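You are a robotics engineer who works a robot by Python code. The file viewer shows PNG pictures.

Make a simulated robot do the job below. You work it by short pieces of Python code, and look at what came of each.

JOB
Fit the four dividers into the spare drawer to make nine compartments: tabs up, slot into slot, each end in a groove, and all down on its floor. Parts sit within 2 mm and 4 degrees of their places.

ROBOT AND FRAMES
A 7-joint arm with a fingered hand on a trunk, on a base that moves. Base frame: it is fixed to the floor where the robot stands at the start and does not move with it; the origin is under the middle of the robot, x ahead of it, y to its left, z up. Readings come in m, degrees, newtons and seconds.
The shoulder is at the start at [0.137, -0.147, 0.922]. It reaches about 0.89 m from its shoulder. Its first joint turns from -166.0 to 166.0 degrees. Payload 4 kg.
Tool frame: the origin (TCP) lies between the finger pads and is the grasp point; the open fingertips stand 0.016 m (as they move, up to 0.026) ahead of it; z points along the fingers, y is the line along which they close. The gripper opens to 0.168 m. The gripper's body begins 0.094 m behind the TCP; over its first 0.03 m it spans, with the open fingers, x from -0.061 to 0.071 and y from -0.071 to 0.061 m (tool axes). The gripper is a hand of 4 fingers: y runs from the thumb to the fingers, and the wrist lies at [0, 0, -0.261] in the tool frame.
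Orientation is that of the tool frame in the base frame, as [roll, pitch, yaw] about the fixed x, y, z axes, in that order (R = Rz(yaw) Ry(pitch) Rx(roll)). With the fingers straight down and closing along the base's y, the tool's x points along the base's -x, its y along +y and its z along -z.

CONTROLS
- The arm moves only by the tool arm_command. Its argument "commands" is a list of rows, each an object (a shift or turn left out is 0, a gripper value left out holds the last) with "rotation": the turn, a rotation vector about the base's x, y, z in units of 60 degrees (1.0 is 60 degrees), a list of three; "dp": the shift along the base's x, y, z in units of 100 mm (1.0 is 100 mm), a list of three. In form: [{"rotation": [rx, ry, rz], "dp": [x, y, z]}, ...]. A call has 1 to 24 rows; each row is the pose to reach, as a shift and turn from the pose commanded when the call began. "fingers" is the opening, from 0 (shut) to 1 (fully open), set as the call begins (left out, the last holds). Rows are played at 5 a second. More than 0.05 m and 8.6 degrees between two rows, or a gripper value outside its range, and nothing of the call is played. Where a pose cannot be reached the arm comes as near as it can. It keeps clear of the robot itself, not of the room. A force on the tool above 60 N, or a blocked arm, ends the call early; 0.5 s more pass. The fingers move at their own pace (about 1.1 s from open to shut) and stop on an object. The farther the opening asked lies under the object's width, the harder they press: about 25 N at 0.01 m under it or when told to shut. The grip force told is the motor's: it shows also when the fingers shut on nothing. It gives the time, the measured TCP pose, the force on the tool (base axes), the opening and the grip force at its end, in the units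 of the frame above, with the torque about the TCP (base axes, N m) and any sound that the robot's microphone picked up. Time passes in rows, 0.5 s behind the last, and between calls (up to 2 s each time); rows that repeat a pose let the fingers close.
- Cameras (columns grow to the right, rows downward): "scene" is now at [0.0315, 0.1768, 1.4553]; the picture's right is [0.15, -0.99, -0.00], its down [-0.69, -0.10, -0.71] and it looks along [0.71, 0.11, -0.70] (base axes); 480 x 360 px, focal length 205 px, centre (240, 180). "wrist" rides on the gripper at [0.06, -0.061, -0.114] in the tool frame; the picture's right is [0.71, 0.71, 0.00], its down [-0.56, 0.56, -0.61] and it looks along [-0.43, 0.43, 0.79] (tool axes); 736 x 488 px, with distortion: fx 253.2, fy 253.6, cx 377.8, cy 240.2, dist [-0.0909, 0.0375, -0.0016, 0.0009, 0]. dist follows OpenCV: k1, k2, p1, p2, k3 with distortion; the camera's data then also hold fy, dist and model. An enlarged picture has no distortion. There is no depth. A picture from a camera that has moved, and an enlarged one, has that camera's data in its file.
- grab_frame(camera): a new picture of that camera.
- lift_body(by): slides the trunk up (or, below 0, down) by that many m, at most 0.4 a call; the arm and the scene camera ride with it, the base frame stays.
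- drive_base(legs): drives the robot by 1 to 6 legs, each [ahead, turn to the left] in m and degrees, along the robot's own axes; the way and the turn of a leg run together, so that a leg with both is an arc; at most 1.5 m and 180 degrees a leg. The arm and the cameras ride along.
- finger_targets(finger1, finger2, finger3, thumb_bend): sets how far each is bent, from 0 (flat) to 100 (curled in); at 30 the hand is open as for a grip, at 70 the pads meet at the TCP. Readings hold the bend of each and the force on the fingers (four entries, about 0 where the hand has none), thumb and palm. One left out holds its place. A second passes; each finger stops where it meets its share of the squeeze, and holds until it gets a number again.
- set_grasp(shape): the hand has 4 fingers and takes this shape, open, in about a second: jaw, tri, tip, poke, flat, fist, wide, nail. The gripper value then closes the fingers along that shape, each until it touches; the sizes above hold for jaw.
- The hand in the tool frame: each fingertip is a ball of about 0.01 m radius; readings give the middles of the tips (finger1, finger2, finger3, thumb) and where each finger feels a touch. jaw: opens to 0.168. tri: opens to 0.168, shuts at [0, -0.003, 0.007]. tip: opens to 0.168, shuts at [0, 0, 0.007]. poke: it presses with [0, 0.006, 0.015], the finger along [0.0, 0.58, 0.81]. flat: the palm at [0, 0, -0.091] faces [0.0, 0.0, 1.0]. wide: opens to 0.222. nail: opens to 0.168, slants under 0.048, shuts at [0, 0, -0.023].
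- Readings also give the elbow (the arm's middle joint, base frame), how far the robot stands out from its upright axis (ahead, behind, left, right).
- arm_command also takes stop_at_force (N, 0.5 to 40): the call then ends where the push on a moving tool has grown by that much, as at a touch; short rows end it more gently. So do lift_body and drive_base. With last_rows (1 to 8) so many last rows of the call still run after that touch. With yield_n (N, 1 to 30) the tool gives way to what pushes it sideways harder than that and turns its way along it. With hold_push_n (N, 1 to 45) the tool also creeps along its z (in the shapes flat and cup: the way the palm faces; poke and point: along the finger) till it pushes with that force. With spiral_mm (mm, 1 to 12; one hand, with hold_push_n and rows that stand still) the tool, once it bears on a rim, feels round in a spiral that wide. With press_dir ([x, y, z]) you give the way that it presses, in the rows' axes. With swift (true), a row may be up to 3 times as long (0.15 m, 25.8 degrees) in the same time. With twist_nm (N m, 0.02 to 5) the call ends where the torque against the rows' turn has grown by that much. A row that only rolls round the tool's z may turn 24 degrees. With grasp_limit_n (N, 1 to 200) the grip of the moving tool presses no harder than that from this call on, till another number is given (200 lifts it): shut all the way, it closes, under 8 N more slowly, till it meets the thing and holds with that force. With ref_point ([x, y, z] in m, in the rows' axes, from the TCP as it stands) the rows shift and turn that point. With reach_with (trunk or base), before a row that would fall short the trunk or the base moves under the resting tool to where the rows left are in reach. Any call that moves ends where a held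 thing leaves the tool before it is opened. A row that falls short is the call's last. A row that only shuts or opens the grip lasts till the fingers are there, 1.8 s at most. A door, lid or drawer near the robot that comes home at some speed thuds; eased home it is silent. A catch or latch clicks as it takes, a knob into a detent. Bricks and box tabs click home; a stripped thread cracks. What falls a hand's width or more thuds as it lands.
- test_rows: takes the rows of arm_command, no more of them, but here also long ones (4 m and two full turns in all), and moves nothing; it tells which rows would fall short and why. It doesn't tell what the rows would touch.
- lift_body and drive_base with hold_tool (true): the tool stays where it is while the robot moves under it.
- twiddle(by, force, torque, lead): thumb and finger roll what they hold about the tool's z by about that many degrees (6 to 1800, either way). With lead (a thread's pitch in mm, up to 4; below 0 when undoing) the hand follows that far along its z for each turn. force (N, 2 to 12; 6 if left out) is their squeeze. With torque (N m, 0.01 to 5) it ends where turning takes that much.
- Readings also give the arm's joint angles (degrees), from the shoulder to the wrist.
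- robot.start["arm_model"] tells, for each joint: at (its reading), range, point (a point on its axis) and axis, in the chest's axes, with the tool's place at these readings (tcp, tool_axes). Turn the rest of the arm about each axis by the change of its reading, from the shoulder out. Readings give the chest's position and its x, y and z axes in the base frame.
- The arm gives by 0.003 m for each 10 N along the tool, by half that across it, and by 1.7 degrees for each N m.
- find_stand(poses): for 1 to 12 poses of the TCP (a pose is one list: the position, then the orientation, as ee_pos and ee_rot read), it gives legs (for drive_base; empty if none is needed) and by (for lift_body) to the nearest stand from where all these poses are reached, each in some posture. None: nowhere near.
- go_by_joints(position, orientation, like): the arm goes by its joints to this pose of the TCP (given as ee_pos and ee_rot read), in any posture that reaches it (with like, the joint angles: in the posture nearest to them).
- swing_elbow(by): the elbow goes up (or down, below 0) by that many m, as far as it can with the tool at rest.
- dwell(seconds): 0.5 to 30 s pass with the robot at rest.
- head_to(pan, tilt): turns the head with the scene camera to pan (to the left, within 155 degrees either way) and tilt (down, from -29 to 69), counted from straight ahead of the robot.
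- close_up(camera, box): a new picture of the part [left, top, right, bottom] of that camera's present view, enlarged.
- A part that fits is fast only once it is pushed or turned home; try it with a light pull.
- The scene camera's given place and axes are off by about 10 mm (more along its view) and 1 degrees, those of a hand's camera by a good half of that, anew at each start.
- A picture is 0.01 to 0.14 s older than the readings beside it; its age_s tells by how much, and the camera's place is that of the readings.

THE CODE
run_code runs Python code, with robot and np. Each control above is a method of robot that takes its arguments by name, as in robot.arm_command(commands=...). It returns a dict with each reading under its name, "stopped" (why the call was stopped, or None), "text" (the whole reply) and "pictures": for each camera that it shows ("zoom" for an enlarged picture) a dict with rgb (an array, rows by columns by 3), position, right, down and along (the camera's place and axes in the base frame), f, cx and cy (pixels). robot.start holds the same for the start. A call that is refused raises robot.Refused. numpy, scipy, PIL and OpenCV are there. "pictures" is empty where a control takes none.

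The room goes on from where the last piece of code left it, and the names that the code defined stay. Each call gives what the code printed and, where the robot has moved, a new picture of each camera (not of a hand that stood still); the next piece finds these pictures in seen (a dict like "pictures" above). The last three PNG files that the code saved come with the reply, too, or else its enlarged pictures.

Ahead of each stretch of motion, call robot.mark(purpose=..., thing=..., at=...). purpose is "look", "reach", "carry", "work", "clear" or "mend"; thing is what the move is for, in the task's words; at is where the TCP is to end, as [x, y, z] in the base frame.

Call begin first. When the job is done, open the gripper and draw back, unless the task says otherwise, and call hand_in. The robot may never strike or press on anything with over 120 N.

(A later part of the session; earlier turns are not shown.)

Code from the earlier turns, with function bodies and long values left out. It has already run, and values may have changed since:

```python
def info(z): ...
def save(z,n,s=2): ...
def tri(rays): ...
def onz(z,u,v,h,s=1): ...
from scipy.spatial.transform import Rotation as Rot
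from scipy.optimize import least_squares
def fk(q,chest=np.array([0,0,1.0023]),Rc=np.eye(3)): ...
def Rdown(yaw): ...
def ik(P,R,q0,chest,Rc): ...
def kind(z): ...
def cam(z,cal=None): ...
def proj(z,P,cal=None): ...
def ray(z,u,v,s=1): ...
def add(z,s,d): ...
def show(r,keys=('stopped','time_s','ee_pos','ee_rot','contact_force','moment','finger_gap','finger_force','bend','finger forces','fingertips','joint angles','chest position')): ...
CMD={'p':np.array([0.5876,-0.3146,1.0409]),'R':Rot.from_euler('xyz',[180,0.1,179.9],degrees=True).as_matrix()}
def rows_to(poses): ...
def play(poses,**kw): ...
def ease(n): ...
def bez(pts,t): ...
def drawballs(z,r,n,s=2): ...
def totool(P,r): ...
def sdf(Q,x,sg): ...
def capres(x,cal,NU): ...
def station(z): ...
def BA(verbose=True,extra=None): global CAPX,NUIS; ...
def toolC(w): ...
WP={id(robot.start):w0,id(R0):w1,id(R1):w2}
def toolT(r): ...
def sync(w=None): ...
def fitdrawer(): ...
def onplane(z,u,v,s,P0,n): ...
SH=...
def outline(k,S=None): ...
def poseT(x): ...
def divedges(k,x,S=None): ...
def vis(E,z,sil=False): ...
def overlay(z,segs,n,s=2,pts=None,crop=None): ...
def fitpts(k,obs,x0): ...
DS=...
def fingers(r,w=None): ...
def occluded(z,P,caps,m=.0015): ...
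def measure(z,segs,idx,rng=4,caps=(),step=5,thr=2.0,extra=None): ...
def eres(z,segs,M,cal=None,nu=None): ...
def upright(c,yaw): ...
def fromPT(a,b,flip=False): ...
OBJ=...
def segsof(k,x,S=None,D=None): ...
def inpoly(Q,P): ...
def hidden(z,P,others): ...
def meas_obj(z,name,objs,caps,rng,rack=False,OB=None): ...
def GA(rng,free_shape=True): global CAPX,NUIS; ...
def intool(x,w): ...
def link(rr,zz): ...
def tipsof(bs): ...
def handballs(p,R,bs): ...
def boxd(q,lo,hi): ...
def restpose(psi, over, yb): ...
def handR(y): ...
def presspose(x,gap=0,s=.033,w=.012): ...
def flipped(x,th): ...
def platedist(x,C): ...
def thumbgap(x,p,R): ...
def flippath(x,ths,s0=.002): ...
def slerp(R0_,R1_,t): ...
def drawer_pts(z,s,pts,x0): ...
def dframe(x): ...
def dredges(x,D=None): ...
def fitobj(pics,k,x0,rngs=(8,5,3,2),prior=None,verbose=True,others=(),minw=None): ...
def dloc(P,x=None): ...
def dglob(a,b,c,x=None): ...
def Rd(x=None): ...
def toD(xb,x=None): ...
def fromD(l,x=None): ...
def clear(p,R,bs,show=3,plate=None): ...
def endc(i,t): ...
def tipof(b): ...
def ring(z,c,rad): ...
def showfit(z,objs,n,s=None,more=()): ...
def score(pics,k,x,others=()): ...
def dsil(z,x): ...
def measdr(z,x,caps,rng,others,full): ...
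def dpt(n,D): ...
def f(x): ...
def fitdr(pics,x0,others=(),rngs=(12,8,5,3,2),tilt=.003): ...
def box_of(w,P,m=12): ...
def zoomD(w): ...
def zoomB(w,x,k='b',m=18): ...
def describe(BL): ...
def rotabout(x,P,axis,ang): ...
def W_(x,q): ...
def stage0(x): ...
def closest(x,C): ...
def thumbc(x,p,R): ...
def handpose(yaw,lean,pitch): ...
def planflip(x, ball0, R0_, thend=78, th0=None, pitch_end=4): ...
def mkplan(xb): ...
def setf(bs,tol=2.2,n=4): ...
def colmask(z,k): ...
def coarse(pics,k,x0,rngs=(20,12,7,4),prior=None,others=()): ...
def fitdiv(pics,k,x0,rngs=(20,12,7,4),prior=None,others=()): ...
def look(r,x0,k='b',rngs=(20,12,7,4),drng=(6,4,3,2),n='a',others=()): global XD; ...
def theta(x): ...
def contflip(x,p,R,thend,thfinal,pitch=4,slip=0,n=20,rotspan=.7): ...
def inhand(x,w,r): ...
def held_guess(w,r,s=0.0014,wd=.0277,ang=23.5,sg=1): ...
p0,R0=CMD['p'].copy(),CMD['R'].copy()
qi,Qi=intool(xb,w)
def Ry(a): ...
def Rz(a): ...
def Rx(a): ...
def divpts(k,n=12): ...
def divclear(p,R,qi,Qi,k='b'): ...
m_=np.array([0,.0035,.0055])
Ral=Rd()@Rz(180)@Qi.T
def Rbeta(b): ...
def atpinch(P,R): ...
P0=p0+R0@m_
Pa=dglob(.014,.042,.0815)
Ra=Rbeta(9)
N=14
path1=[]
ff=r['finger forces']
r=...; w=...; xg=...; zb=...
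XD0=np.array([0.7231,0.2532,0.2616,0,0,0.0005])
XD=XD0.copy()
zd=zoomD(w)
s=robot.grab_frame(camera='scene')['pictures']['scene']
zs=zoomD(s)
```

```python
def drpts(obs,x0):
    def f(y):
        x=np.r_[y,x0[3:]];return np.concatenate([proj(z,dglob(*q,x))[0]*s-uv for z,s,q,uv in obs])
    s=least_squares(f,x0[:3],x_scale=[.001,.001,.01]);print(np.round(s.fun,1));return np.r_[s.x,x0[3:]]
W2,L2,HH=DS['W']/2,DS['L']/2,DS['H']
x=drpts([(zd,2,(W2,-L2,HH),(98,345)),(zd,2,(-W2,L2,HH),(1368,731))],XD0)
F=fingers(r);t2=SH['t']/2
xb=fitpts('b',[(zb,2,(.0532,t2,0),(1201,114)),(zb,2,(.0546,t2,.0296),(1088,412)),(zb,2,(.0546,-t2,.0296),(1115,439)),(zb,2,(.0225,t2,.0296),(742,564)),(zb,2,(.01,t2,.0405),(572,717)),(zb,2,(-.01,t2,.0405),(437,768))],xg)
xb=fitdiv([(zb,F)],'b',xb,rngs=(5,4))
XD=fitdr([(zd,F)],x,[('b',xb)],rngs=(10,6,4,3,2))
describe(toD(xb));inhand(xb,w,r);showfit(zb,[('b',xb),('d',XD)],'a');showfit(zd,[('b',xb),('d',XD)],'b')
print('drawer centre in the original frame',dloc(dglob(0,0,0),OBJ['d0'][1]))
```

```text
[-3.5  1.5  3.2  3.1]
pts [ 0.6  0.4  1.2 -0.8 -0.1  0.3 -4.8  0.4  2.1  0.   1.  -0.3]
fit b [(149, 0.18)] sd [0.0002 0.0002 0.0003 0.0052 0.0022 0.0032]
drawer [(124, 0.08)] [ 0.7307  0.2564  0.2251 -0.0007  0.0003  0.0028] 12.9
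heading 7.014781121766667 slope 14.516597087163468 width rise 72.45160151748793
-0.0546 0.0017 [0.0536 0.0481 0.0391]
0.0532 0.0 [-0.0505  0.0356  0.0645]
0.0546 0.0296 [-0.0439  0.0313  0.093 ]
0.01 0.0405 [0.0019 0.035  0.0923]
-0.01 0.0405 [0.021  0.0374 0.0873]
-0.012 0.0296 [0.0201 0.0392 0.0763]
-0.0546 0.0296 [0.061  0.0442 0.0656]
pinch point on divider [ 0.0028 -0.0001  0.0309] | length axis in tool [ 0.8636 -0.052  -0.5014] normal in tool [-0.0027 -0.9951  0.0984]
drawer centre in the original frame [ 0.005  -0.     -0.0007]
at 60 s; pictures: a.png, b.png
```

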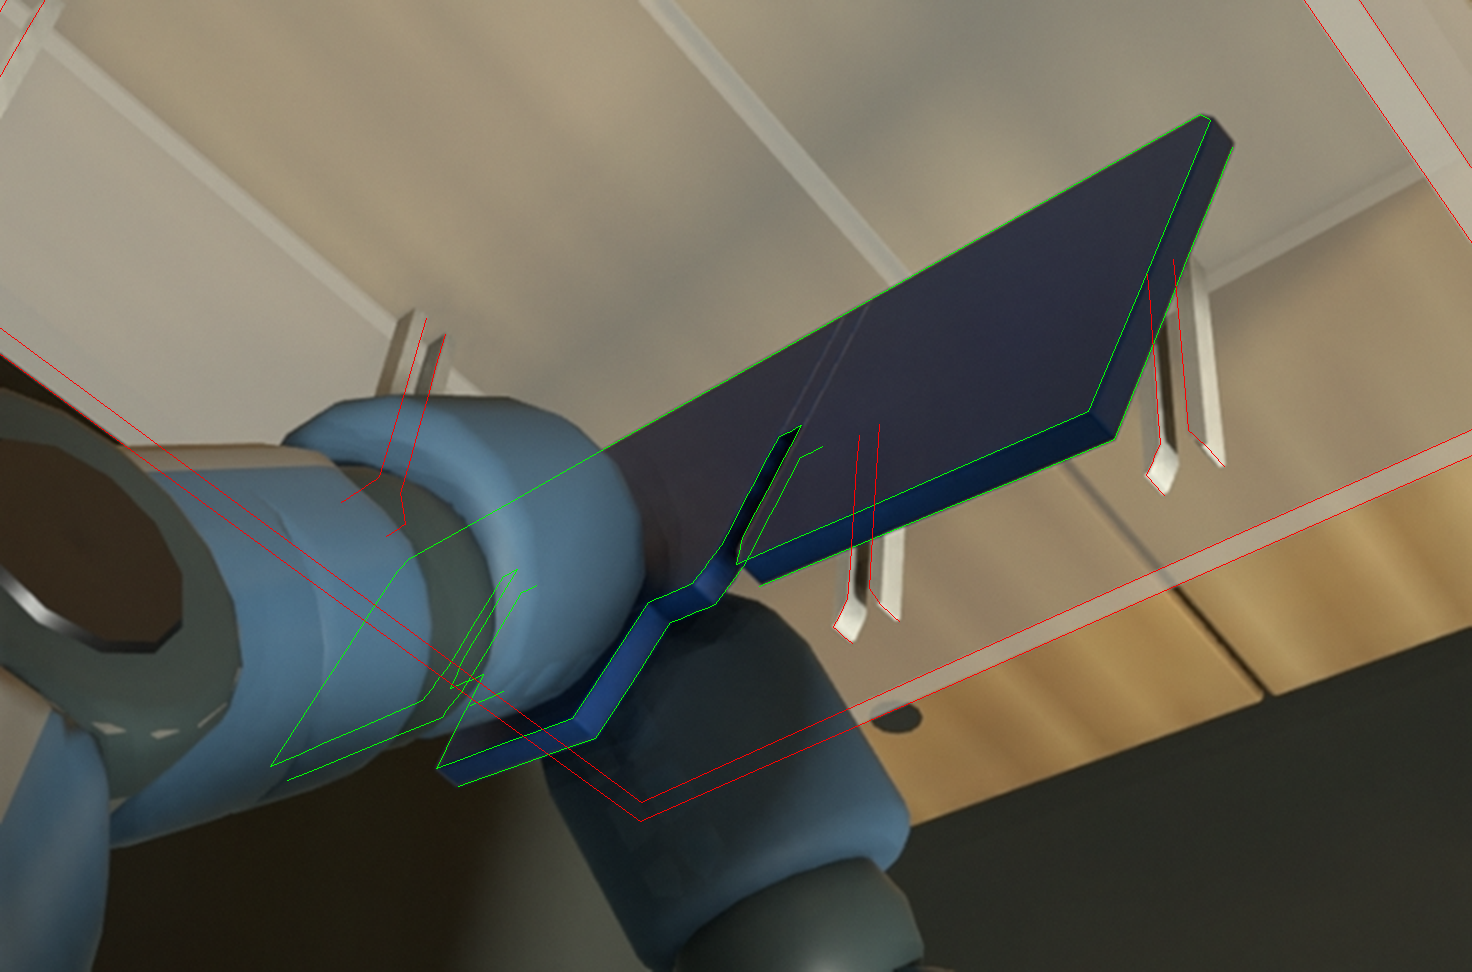

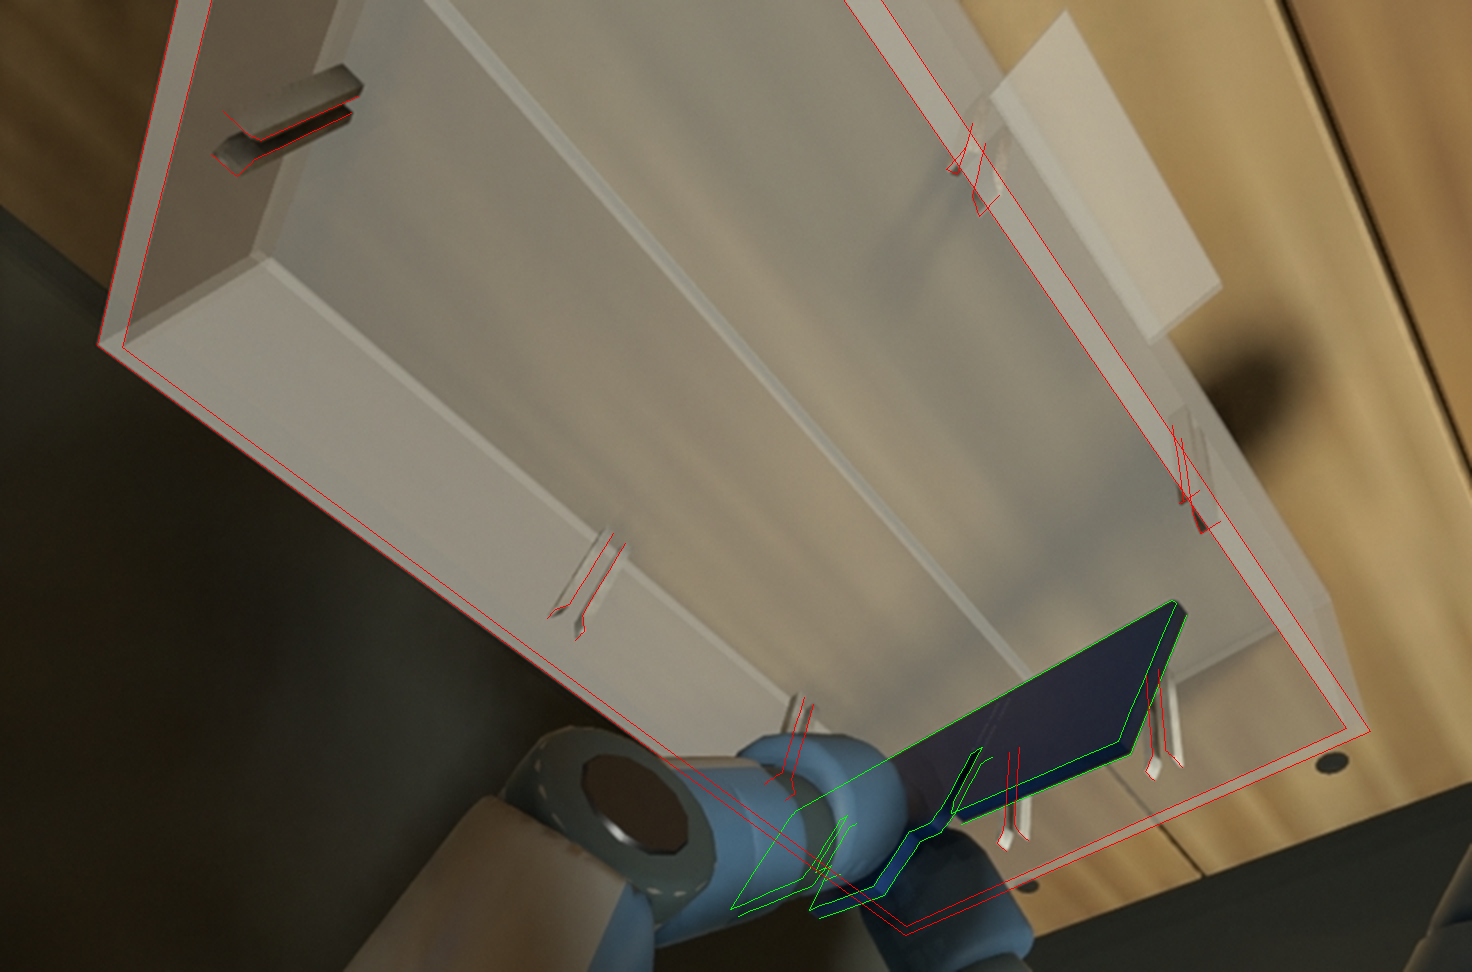

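```python
r=robot.dwell(seconds=1);show(r,('bend','fingertips','finger forces','touch'))
w,xb,zb,zd=look(r,xb,rngs=(7,4));describe(toD(xb));inhand(xb,w,r)
```

```text
bend [1.0, 71.0, 33.0, 70.0]
fingertips [[0.1257, 0.0004, -0.0154], [-0.0007, 0.0095, 0.0049], [-0.0881, 0.0006, 0.007], [0.0005, -0.0079, 0.0054]]
finger forces [0.1, 8.1, 0.1, 0.1, 8.0, 0.0]
touch [None, [0.0001, 0.0021, 0.005], None, [0.0004, -0.0004, 0.0069]]
EXTRA ['mean force: [-0.47, 0.18, 0.04]', 'touch: [-, [0.0001, 0.0021, 0.005], -, [0.0004, -0.0004, 0.0069]]']
tool [0.7275 0.2926 0.8864] [ 175.54   15.13 -165.45]
drawer [(124, 0.1)] [ 0.7307  0.2566  0.2251 -0.0006  0.0004  0.0029] 12.9
fit b [(159, 0.17)] sd [0.0002 0.0002 0.0003 0.0048 0.002  0.0029]
heading 7.190992436290403 slope 14.249638363821196 width rise 72.62605611214153
-0.0546 0.0017 [0.0535 0.0482 0.0392]
0.0532 0.0 [-0.0506  0.0353  0.0641]
0.0546 0.0296 [-0.0442  0.0309  0.0926]
0.01 0.0405 [0.0016 0.0348 0.0921]
-0.01 0.0405 [0.0208 0.0372 0.0872]
-0.012 0.0296 [0.0199 0.039  0.0762]
-0.0546 0.0296 [0.0608 0.0442 0.0657]
pinch point on divider [ 0.0028 -0.0001  0.0309] | length axis in tool [ 0.8657 -0.0554 -0.4974] normal in tool [-0.0057 -0.9949  0.1009]
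at 61 s; pictures: scene, wrist, a.png
```

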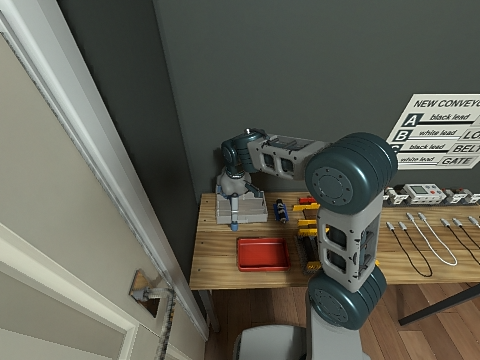

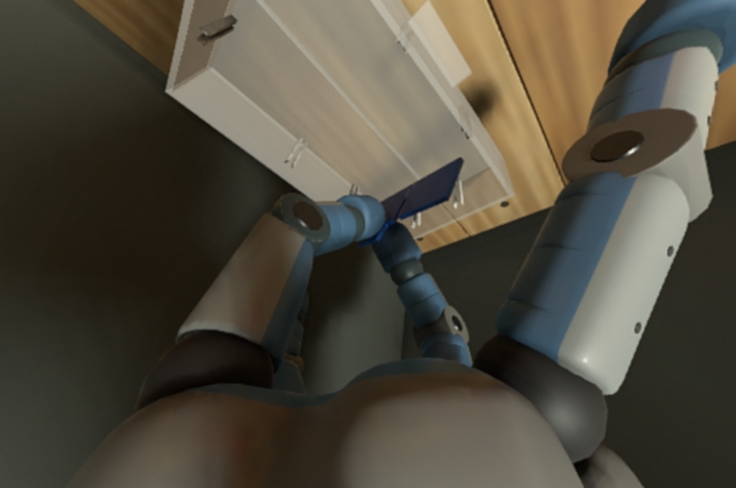

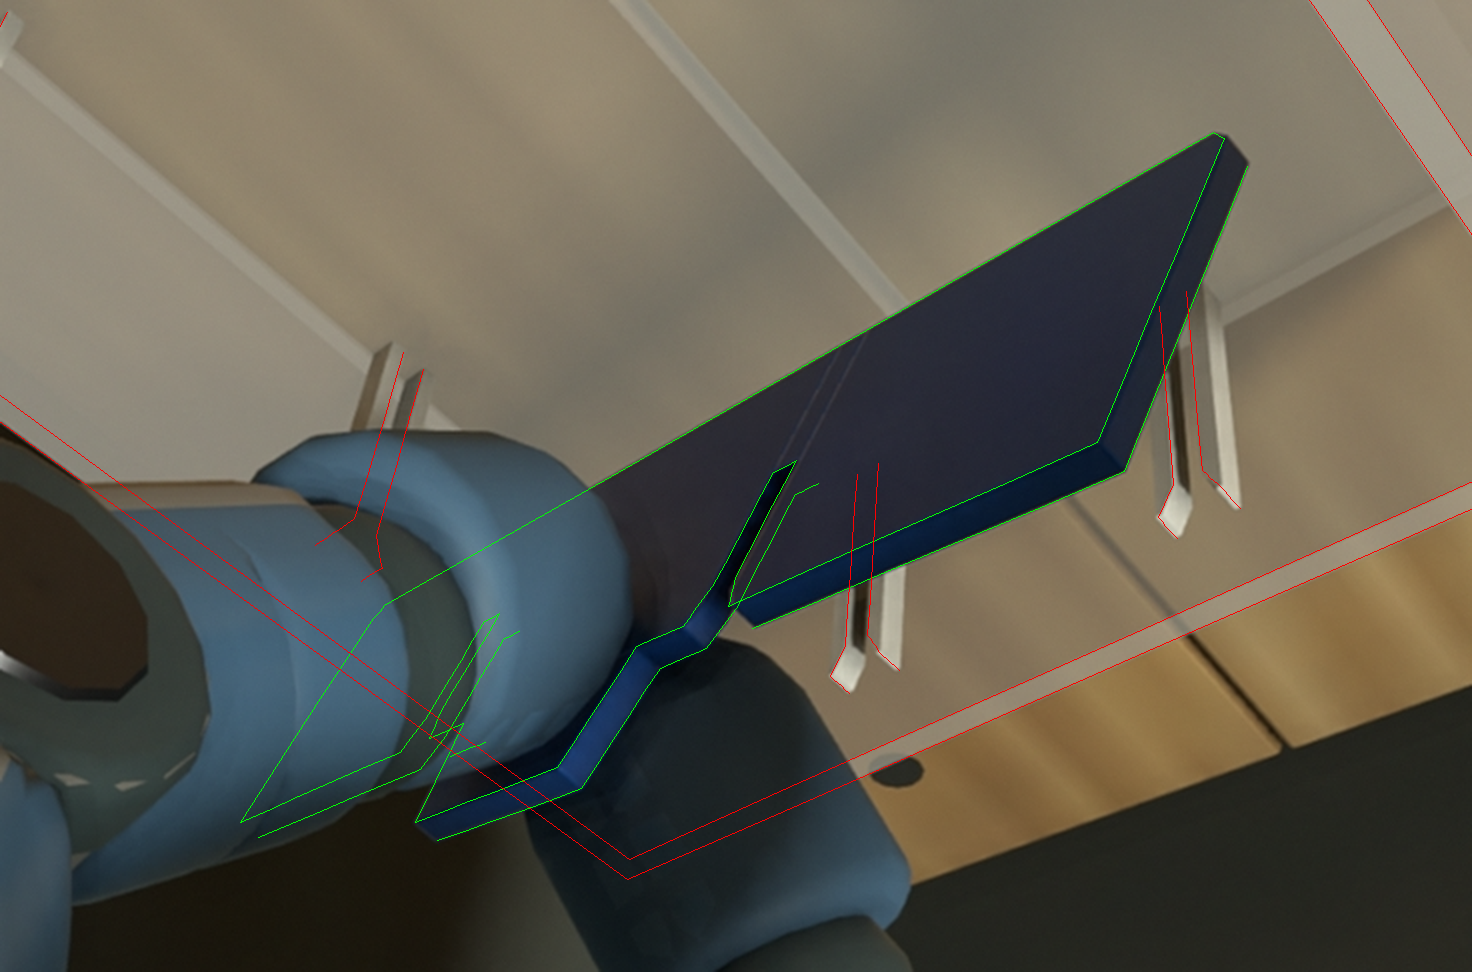

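```python
qi,Qi=intool(xb,w);p0,R0=CMD['p'].copy(),CMD['R'].copy()
cor=qi+Qi@[-.0546,0,.0017];C0=p0+R0@cor;print(dloc(C0))
R1=Rd()@Rz(180)@Qi.T
print('hand in drawer',Rot.from_matrix(Rd().T@R1@Rdown(180).T).as_euler('xyz',degrees=True))
pathA=[]
for t in ease(10):
    C=bez([C0,dglob(.045,.047,.043),dglob(.047,.044,.058),dglob(.0605,.042,.053)],t);R=slerp(R0,R1,t)
    pathA.append((C-R@cor,R))
for p,R in pathA: print(dloc(p),divclear(p,R,qi,Qi),clear(p,R,[1,70,33,70],3))
print(robot.test_rows(commands=rows_to(pathA))['text'])
```

```text
[0.0535 0.0482 0.0391]
hand in drawer [ -5.6024 -30.0318  -0.3782]
[0.0023 0.0364 0.0862] [('back', 2.1), ('rib1_42', 6.0)] [((2, 'wall'), np.float64(10.8)), ((0, 'tray'), np.float64(29.8)), ((1, 'left'), np.float64(41.6))]
[-0.0005  0.0371  0.0867] [('back', 4.2), ('rib1_42', 7.7)] [((2, 'wall'), np.float64(14.0)), ((0, 'tray'), np.float64(27.2)), ((1, 'left'), np.float64(41.4))]
[-0.0032  0.0379  0.0877] [('back', 6.0), ('rib1_42', 10.0)] [((2, 'wall'), np.float64(17.3)), ((0, 'tray'), np.float64(24.6)), ((1, 'left'), np.float64(41.5))]
[-0.0052  0.0386  0.089 ] [('back', 7.4), ('rib1_42', 12.6)] [((2, 'wall'), np.float64(20.1)), ((0, 'tray'), np.float64(22.2)), ((1, 'left'), np.float64(41.9))]
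[-0.0063  0.0393  0.0903] [('back', 8.8), ('rib1_42', 15.1)] [((0, 'tray'), np.float64(19.9)), ((2, 'wall'), np.float64(22.2)), ((1, 'left'), np.float64(42.3))]
[-0.0063  0.0399  0.091 ] [('back', 9.5), ('front', 16.9)] [((0, 'tray'), np.float64(17.6)), ((2, 'wall'), np.float64(23.2)), ((0, 'floor'), np.float64(39.8))]
[-0.0053  0.0405  0.0909] [('back', 9.5), ('front', 15.5)] [((0, 'tray'), np.float64(15.4)), ((2, 'wall'), np.float64(23.2)), ((0, 'floor'), np.float64(36.0))]
[-0.0035  0.041   0.09  ] [('back', 9.2), ('front', 13.5)] [((0, 'tray'), np.float64(13.7)), ((2, 'wall'), np.float64(22.4)), ((0, 'floor'), np.float64(31.6))]
[-0.0014  0.0415  0.0884] [('back', 8.8), ('front', 11.8)] [((0, 'tray'), np.float64(12.9)), ((2, 'wall'), np.float64(21.2)), ((0, 'floor'), np.float64(27.2))]
[0.0005 0.0418 0.0867] [('back', 8.0), ('front', 11.1)] [((0, 'tray'), np.float64(13.1)), ((2, 'wall'), np.float64(20.0)), ((0, 'floor'), np.float64(23.5))]
every row is in reach
fingertips at the last pose, as now bent (base frame): [[0.607, 0.274, 0.838], [0.722, 0.307, 0.883], [0.799, 0.315, 0.925], [0.726, 0.292, 0.883]]
at 61 s; pictures: scene, wrist
```

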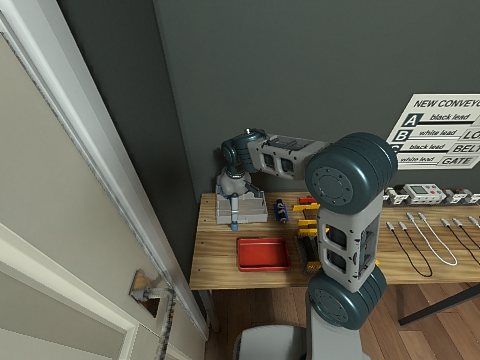

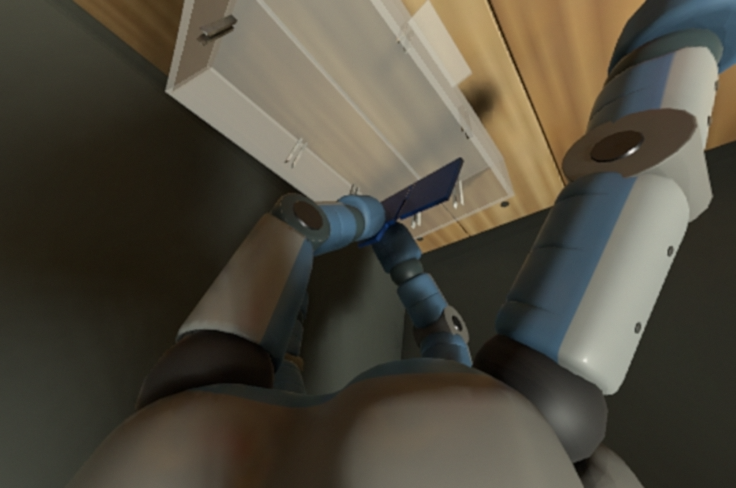

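```python
def guess(w,qi,Qi): p,R=toolC(w);return np.r_[p+R@qi,Rot.from_matrix(R@Qi).as_rotvec()]
def see(r,k='b',rngs=(30,20,12,7,4),others=(),drng=(8,6,4,3,2)):
    global XD,qi,Qi,w,zb,zd
    w=sync();WP[id(r)]=w;F=fingers(r);x0=guess(w,qi,Qi);zd=zoomD(w);zb=zoomB(w,x0,k)
    x=fitdiv([(zb,F)],k,x0,rngs=rngs)
    XD=fitdr([(zd,F)],XD,[(k,x)]+list(others),rngs=drng)
    showfit(zb,[(k,x),('d',XD)],'a');inhand(x,w,r);return x
robot.mark(purpose='mend',thing='blue divider: free it from the drawer wall and hold it level over the rim',at=pathA[-1][0].tolist())
r=play(pathA);show(r,('bend','fingertips','finger forces','touch','contact_force'))
xb=see(r);describe(toD(xb))
```

```text
bend [1.0, 71.0, 33.0, 70.0]
fingertips [[0.1257, 0.0004, -0.0154], [0.0002, 0.0092, 0.0052], [-0.0881, 0.0006, 0.007], [0.0005, -0.0079, 0.0054]]
finger forces [0.0, 7.8, 0.1, 0.1, 7.9, 0.0]
touch [None, [-0.0004, 0.0022, 0.0044], None, [-0.0001, 0.0004, 0.0052]]
contact_force [0.5, 0.4, 0.3]
EXTRA ['touch: [-, [-0.0004, 0.0022, 0.0044], -, [-0.0001, 0.0004, 0.0052]]', "joints allow a turn about the tool's z of: [230.0, -110.0]"]
tool [0.7209 0.2992 0.887 ] [-174.46   29.66 -167.55]
fit b [(158, 0.22)] sd [0.0002 0.0001 0.0002 0.0054 0.0024 0.0022]
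drawer [(131, 0.17)] [ 0.7298  0.2571  0.2255 -0.0005 -0.0004  0.0058] 12.92
pinch point on divider [0.003  0.0001 0.0304] | length axis in tool [ 0.8817 -0.0434 -0.4697] normal in tool [-0.001  -0.9959  0.09  ]
heading -0.5904970207804803 slope -1.8484124178975114 width rise 88.10691984441125
-0.0546 0.0017 [0.0611 0.0425 0.055 ]
0.0532 0.0 [-0.0467  0.0436  0.0498]
0.0546 0.0296 [-0.049   0.0439  0.0793]
0.01 0.0405 [-0.0047  0.0435  0.0917]
-0.01 0.0405 [0.0152 0.0433 0.0923]
-0.012 0.0296 [0.0176 0.0432 0.0814]
-0.0546 0.0296 [0.0602 0.0427 0.0828]
at 64 s; pictures: scene, wrist, a.png
```

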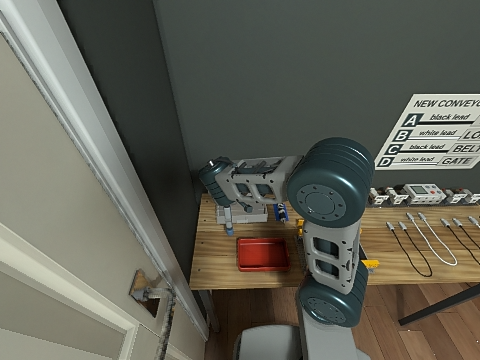

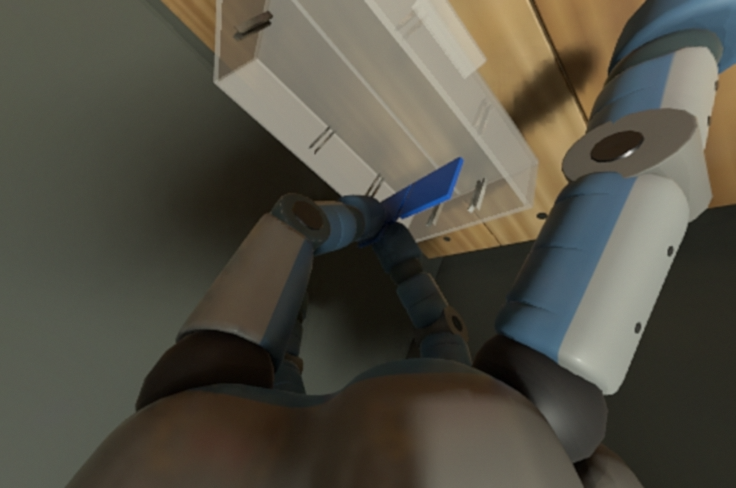

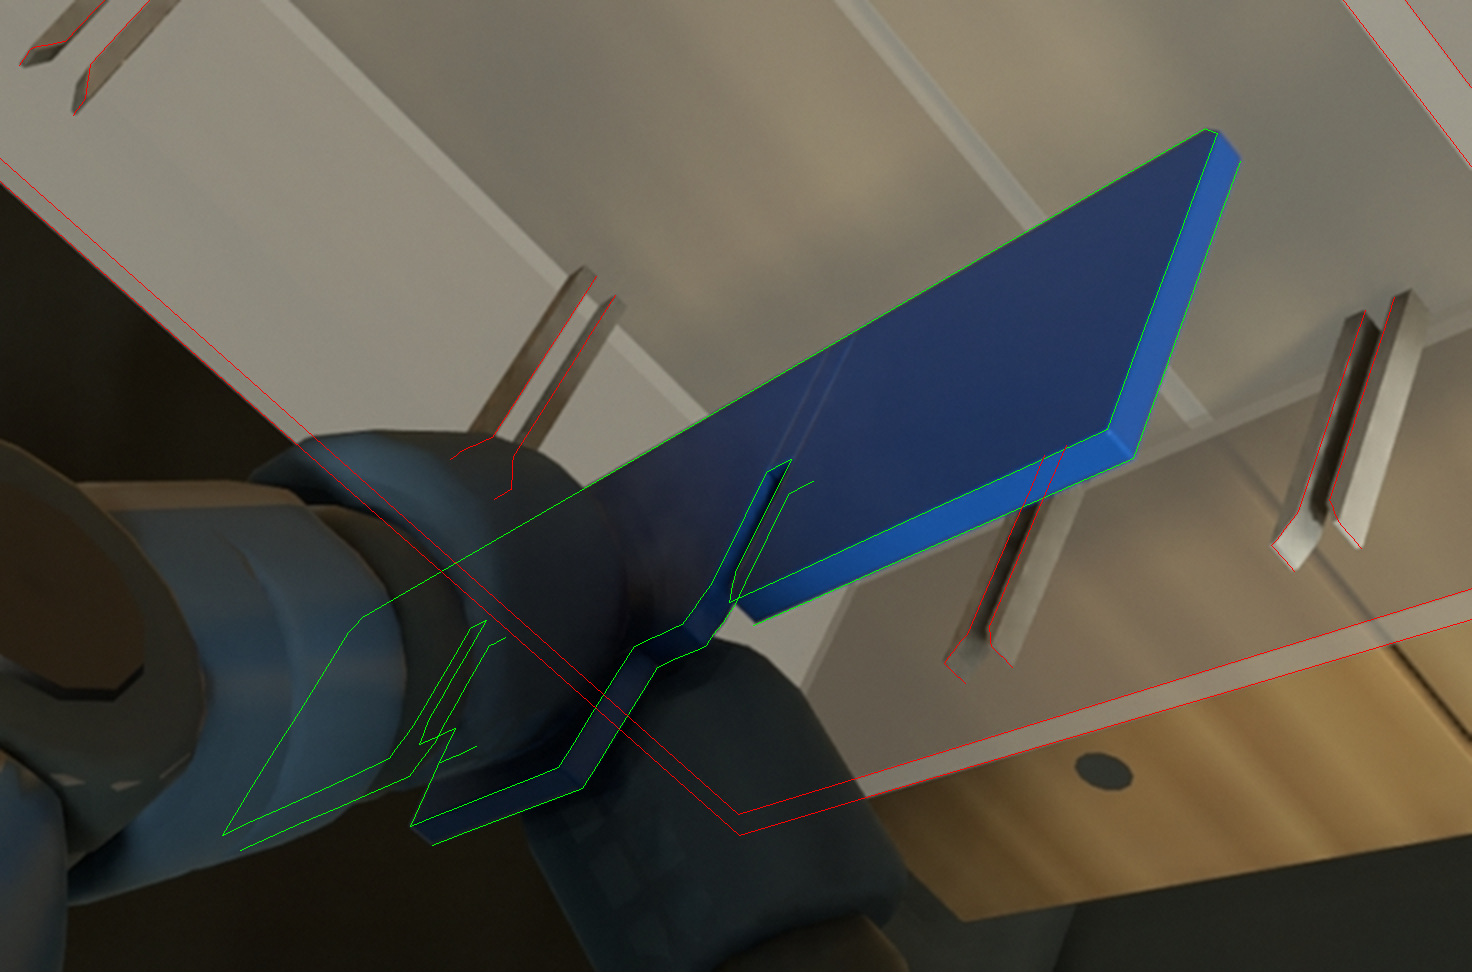

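```python
qi,Qi=intool(xb,w);p0,R0=CMD['p'].copy(),CMD['R'].copy()
m_=qi+Qi@[.003,0,.0304];P0=p0+R0@m_;print(dloc(P0))
Pb=dglob(.0062,.0425,.0731)
def Rb_(b): return Rd()@Ry(b)@Rd().T@R0
pathB=[]
for t,b in zip((.2,.5,.8,.95,1),(.4,1.2,2.4,3.8,5.5)): pathB.append(atpinch(P0+(Pb-P0)*t,Rb_(b)))
for b in np.linspace(7.8,27.6,10).tolist()+[28.8]: pathB.append(atpinch(Pb,Rb_(b)))
for p,R in pathB[::3]: print(dloc(p),divclear(p,R,qi,Qi),clear(p,R,[1,70,33,70],3))
cl=clear(*pathB[-1],[1,70,33,70],1)[0][1];print(cl)
if cl>5:
    robot.mark(purpose='mend',thing='blue divider: square it in the fingers against the drawer rim',at=pathB[-1][0].tolist())
    r=play(pathB+[pathB[-1]],stop_at_force=6);show(r,('stopped','bend','fingertips','finger forces','touch','contact_force'))
    # expected: blue level, hand turned
    p,R=pathB[-1];Qi=R.T@Rd()@Rz(180);qi=m_-Qi@[.003,0,.0304]
    xb=see(r);describe(toD(xb))
```

```text
[0.0026 0.0433 0.0818]
[0.001  0.043  0.0849] [('back', 7.7), ('front', 10.1)] [((0, 'tray'), np.float64(13.6)), ((2, 'wall'), np.float64(19.7)), ((0, 'floor'), np.float64(22.6))]
[0.004  0.0423 0.0785] [('back', 0.0), ('rib1_42', 7.9)] [((0, 'tray'), np.float64(13.9)), ((2, 'wall'), np.float64(14.5)), ((0, 'floor'), np.float64(23.4))]
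[0.0047 0.0423 0.0782] [('back', 0.0), ('rib1_42', 1.9)] [((2, 'wall'), np.float64(10.5)), ((0, 'tray'), np.float64(20.4)), ((1, 'left'), np.float64(31.1))]
[0.0053 0.0423 0.0784] [('back', 0.0), ('rib1_42', 0.0)] [((2, 'wall'), np.float64(7.5)), ((1, 'left'), np.float64(31.0)), ((0, 'tray'), np.float64(32.1))]
[0.0059 0.0423 0.0784] [('back', 0.0), ('rib1_42', 0.0)] [((2, 'wall'), np.float64(5.6)), ((1, 'left'), np.float64(31.0)), ((1, 'ribs'), np.float64(36.1))]
[0.0065 0.0423 0.0784] [('back', 0.0), ('rib1_42', 1.3)] [((2, 'wall'), np.float64(5.0)), ((1, 'left'), np.float64(31.0)), ((1, 'ribs'), np.float64(36.1))]
5.0
at 64 s; pictures: none, as the robot has not moved
```

```python
Pb=dglob(.0047,.0425,.0731)
pathB=[]
for t,b in zip((.2,.5,.8,.95,1),(.4,1.2,2.4,3.8,5.5)): pathB.append(atpinch(P0+(Pb-P0)*t,Rb_(b)))
for b in np.linspace(7.8,27.2,10).tolist()+[28.2]: pathB.append(atpinch(Pb,Rb_(b)))
print(clear(*pathB[-1],[1,70,33,70],1))
robot.mark(purpose='mend',thing='blue divider: square it in the fingers against the drawer rim',at=pathB[-1][0].tolist())
r=play(pathB,stop_at_force=6);show(r,('stopped','bend','fingertips','finger forces','touch','contact_force'))
p,R=CMD['p'],CMD['R'];Qi=R.T@Rd()@Rz(180);qi=m_-Qi@[.003,0,.0304]
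xb=see(r);describe(toD(xb))
```

```text
[((2, 'wall'), np.float64(6.5))]
stopped None
bend [1.0, 70.0, 33.0, 70.0]
fingertips [[0.1257, 0.0004, -0.0154], [-0.0002, 0.0101, 0.0054], [-0.0881, 0.0006, 0.007], [-0.0007, -0.0058, 0.0062]]
finger forces [0.0, 7.4, 0.0, 0.1, 7.4, 0.0]
touch [None, [0.0, 0.0037, 0.0059], None, [0.0004, 0.0011, 0.006]]
contact_force [0.1, 0.7, 0.5]
EXTRA ['touch: [-, [0.0, 0.0037, 0.0059], -, [0.0004, 0.0011, 0.006]]', "joints allow a turn about the tool's z of: [250.0, -100.0]"]
tool [0.7255 0.2998 0.8785] [-174.36    1.76 -167.36]
fit b [(134, 0.13)] sd [0.0001 0.0002 0.0005 0.0087 0.0036 0.0027]
drawer [(141, 0.17)] [ 0.7299  0.2574  0.221  -0.0008 -0.0002  0.0005] 12.66
pinch point on divider [ 0.0023 -0.0004  0.0298] | length axis in tool [ 0.9999  0.0093 -0.0107] normal in tool [ 0.0097 -0.999   0.044 ]
heading -0.6122192723495887 slope -1.2287210225678162 width rise 86.67120858944261
-0.0546 0.0017 [0.063  0.0413 0.0456]
0.0532 0.0 [-0.0448  0.0423  0.0416]
0.0546 0.0296 [-0.0467  0.044   0.071 ]
0.01 0.0405 [-0.0023  0.0441  0.0829]
-0.01 0.0405 [0.0176 0.0439 0.0834]
-0.012 0.0296 [0.0198 0.0432 0.0725]
-0.0546 0.0296 [0.0624 0.0428 0.0734]
at 67 s; pictures: scene, wrist, a.png
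```

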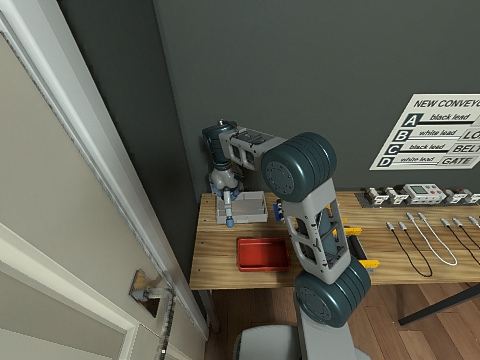

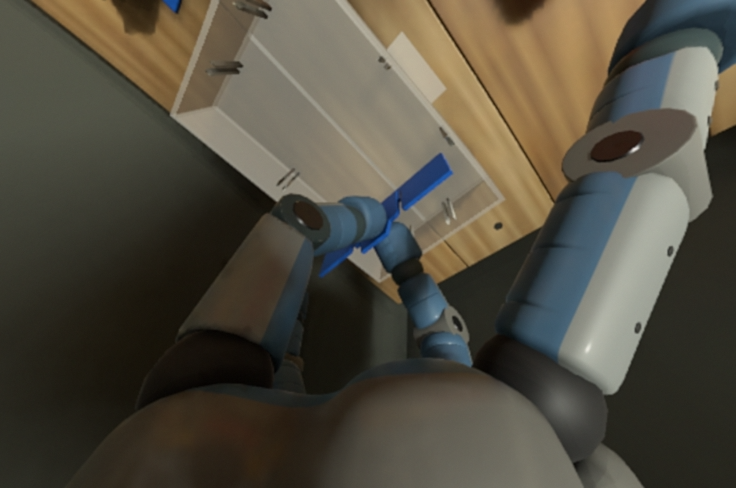

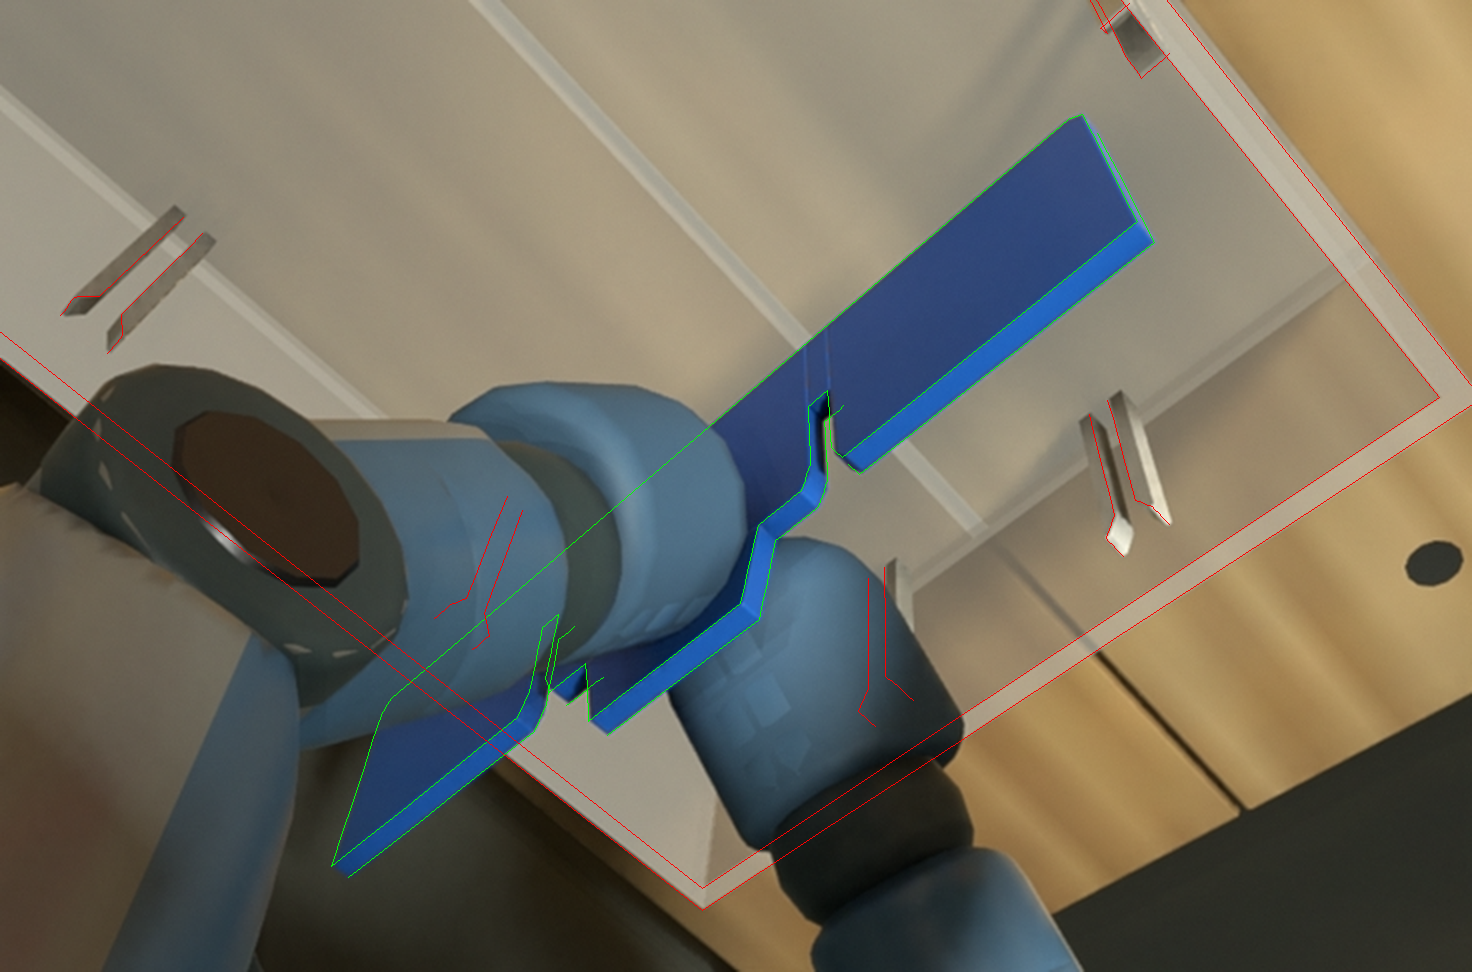

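```python
def target(c,yaw):
    # tool pose that puts the held divider upright with its bottom middle at c (drawer frame)
    Q=Rd()@Rz(yaw);R=Q@Qi.T;return dglob(*c)-R@qi,R
def rel(x,k='b'):
    q,Q=poseT(toD(x));L=SH['Ll' if k=='y' else 'Ls']/2
    print('ends bottom',np.round((q+Q@[L,0,0])*1000,2),np.round((q-Q@[L,0,0])*1000,2),'top',np.round((q+Q@[L,0,SH['H']])*1000,2),np.round((q-Q@[L,0,SH['H']])*1000,2),'| slope %.2f roll %.2f'%(np.degrees(np.arcsin(Q[2,0])),np.degrees(np.arcsin(Q[2,1]))))
qi,Qi=intool(xb,w);p0,R0=CMD['p'].copy(),CMD['R'].copy()
p1,R1=target((0,DS['g1'],.0465),180)
pathC=[(bez([p0,p0+[0,0,.006],p1],t),slerp(R0,R1,t)) for t in ease(5)]
for p,R in pathC: print(dloc(p),divclear(p,R,qi,Qi),clear(p,R,[1,70,33,70],2))
robot.mark(purpose='carry',thing='blue divider to its grooves',at=p1.tolist())
r=play(pathC);show(r,('stopped','bend','fingertips','finger forces','contact_force'))
xb=see(r,rngs=(12,7,4));rel(xb)
```

```text
[0.0047 0.0422 0.08  ] [('back', 1.9), ('front', 8.8)] [((2, 'wall'), np.float64(6.7)), ((1, 'left'), np.float64(32.3))]
[0.0038 0.042  0.0817] [('back', 3.4), ('front', 8.4)] [((2, 'wall'), np.float64(7.7)), ((1, 'left'), np.float64(33.6))]
[0.0019 0.0416 0.0827] [('back', 4.1), ('front', 7.4)] [((2, 'wall'), np.float64(9.6)), ((1, 'left'), np.float64(34.6))]
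[-0.0006  0.041   0.0827] [('back', 3.9), ('front', 5.4)] [((2, 'wall'), np.float64(12.1)), ((2, 'back'), np.float64(35.0))]
[-0.0028  0.0405  0.0822] [('front', 3.7), ('back', 3.7)] [((2, 'wall'), np.float64(14.3)), ((2, 'back'), np.float64(33.0))]
stopped None
bend [1.0, 70.0, 33.0, 70.0]
fingertips [[0.1257, 0.0004, -0.0154], [-0.0002, 0.0101, 0.0054], [-0.0881, 0.0006, 0.007], [-0.0007, -0.0058, 0.0062]]
finger forces [0.0, 7.2, 0.1, 0.0, 7.2, 0.0]
contact_force [0.2, 0.1, -0.2]
EXTRA ['touch: [-, [-0.0001, 0.0034, 0.0062], -, [0.0003, 0.0011, 0.0056]]', "joints allow a turn about the tool's z of: [250.0, -110.0]"]
tool [0.7179 0.2961 0.8823] [-177.29    0.43 -166.95]
fit b [(125, 0.11)] sd [0.0002 0.0002 0.0005 0.008  0.0038 0.0037]
drawer [(144, 0.12)] [ 0.7296  0.2581  0.2239 -0.0007  0.0001  0.0008] 12.83
pinch point on divider [ 0.0022 -0.0004  0.03  ] | length axis in tool [ 0.9865  0.     -0.1638] normal in tool [ 0.0059 -0.9993  0.0356]
ends bottom [-58.92  40.99  54.7 ] [48.97 40.56 37.73] top [-54.32  41.33  83.9 ] [44.38 40.22  8.53] | slope 8.94 roll 0.68
at 69 s; pictures: scene, wrist, a.png
```

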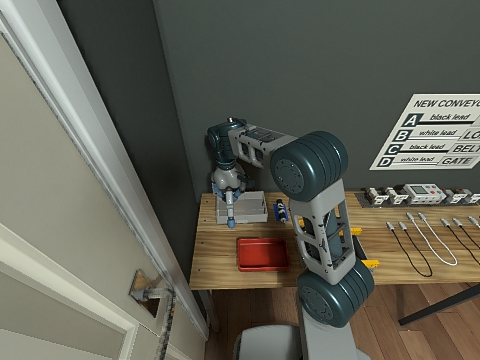

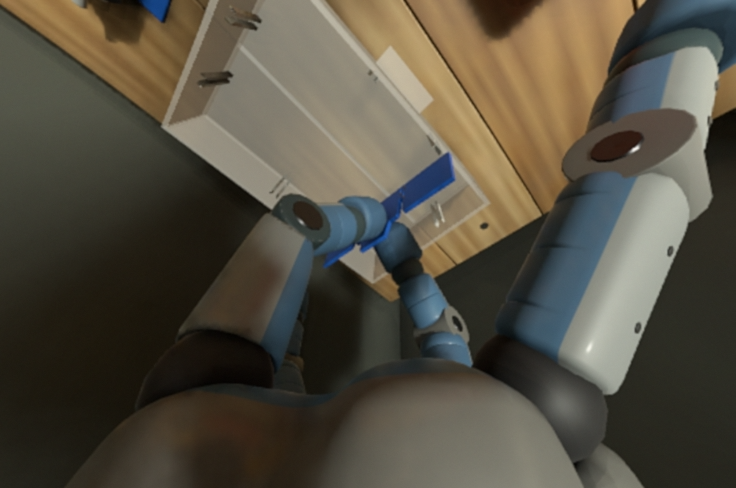

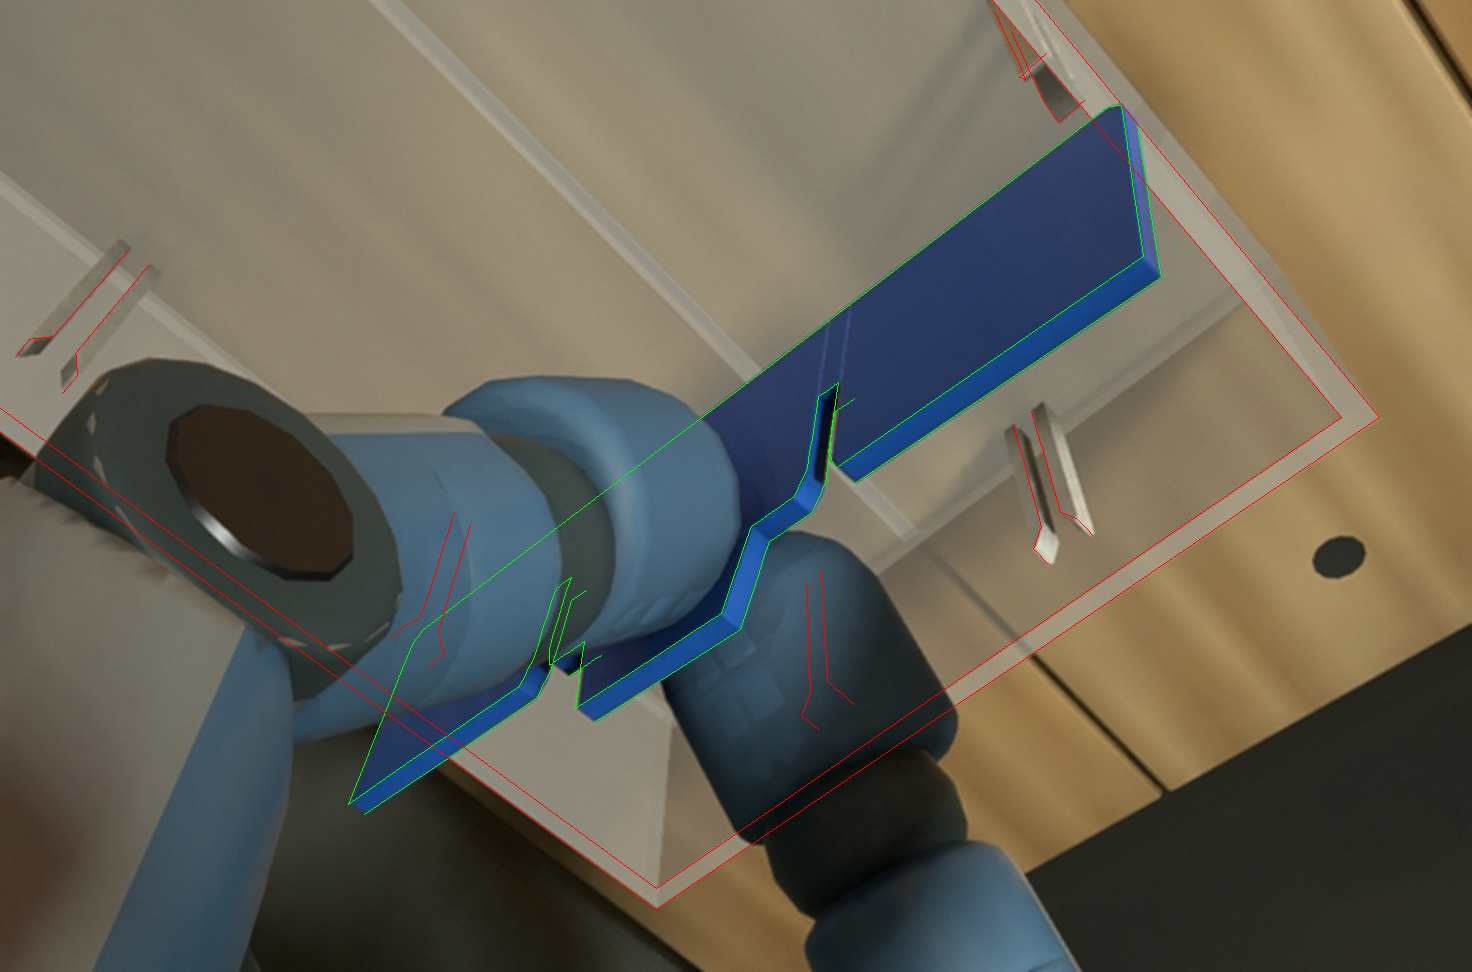

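```python
def rel(x,k='b'):
    q,Q=poseT(toD(x));L=SH['Ll' if k=='y' else 'Ls']/2;f=lambda s,h:np.round((q+Q@[s,0,h])*1000,2)
    print('ends bottom',f(L,0),f(-L,0),'top',f(L,SH['H']),f(-L,SH['H']),'| slope %.2f roll %.2f'%(np.degrees(np.arcsin(Q[2,0])),np.degrees(np.arcsin(Q[2,1]))))
qi,Qi=intool(xb,w);p0,R0=CMD['p'].copy(),CMD['R'].copy()
for z_ in (.045,.02,.01,.0025): print(z_,clear(*target((0,DS['g1'],z_),180),[1,70,33,70],4))
p1,R1=target((0,DS['g1'],.0455),180)
pathC=[(p0+(p1-p0)*t,slerp(R0,R1,t)) for t in ease(5)]
for p,R in pathC: print(dloc(p),divclear(p,R,qi,Qi))
robot.mark(purpose='carry',thing='blue divider to its grooves',at=p1.tolist())
r=play(pathC);show(r,('stopped','bend','fingertips','finger forces','contact_force'))
xb=see(r,rngs=(12,7,4));rel(xb)
```

```text
0.045 [((2, 'wall'), np.float64(15.9)), ((1, 'left'), np.float64(34.3)), ((0, 'tray'), np.float64(39.2)), ((1, 'ribs'), np.float64(40.4))]
0.02 [((0, 'tray'), np.float64(15.8)), ((2, 'wall'), np.float64(16.0)), ((1, 'left'), np.float64(19.3)), ((2, 'back'), np.float64(23.1))]
0.01 [((0, 'tray'), np.float64(7.6)), ((1, 'left'), np.float64(14.1)), ((2, 'wall'), np.float64(16.0)), ((2, 'back'), np.float64(17.8))]
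0.0025 [((0, 'tray'), np.float64(2.9)), ((1, 'left'), np.float64(9.7)), ((1, 'ribs'), np.float64(14.8)), ((2, 'back'), np.float64(15.5))]
[-0.0031  0.0398  0.082 ] [('back', 4.6), ('rib1_42', 6.3)]
[-0.0032  0.04    0.0818] [('back', 3.6), ('rib1_42', 7.4)]
[-0.0034  0.0402  0.0816] [('back', 2.5), ('front', 5.5)]
[-0.0035  0.0403  0.0814] [('back', 2.8), ('front', 3.7)]
[-0.0036  0.0405  0.0812] [('front', 2.9), ('back', 2.9)]
stopped None
bend [1.0, 70.0, 33.0, 70.0]
fingertips [[0.1257, 0.0004, -0.0154], [-0.0002, 0.0101, 0.0054], [-0.0881, 0.0006, 0.007], [-0.0007, -0.0058, 0.0062]]
finger forces [0.0, 7.3, 0.1, 0.0, 7.1, 0.1]
contact_force [0.4, -0.8, -0.8]
EXTRA ['touch: [-, [0.0002, 0.0031, 0.0063], -, [-0.0001, 0.0004, 0.0062]]', "joints allow a turn about the tool's z of: [240.0, -110.0]"]
tool [0.7169 0.2953 0.8827] [-178.02    9.34 -166.66]
fit b [(136, 0.12)] sd [0.0001 0.0002 0.0004 0.0073 0.0035 0.0028]
drawer [(138, 0.09)] [ 0.7292  0.257   0.2255 -0.0001  0.      0.0034] 12.92
pinch point on divider [ 0.0022 -0.0004  0.03  ] | length axis in tool [ 0.9864  0.0001 -0.1645] normal in tool [ 0.0058 -0.9994  0.0342]
ends bottom [-54.61  41.67  46.08] [54.61 41.84 46.21] top [-54.64  41.68  75.63] [54.58 41.85 75.77] | slope -0.07 roll 0.01
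at 70 s; pictures: scene, wrist, a.png
```

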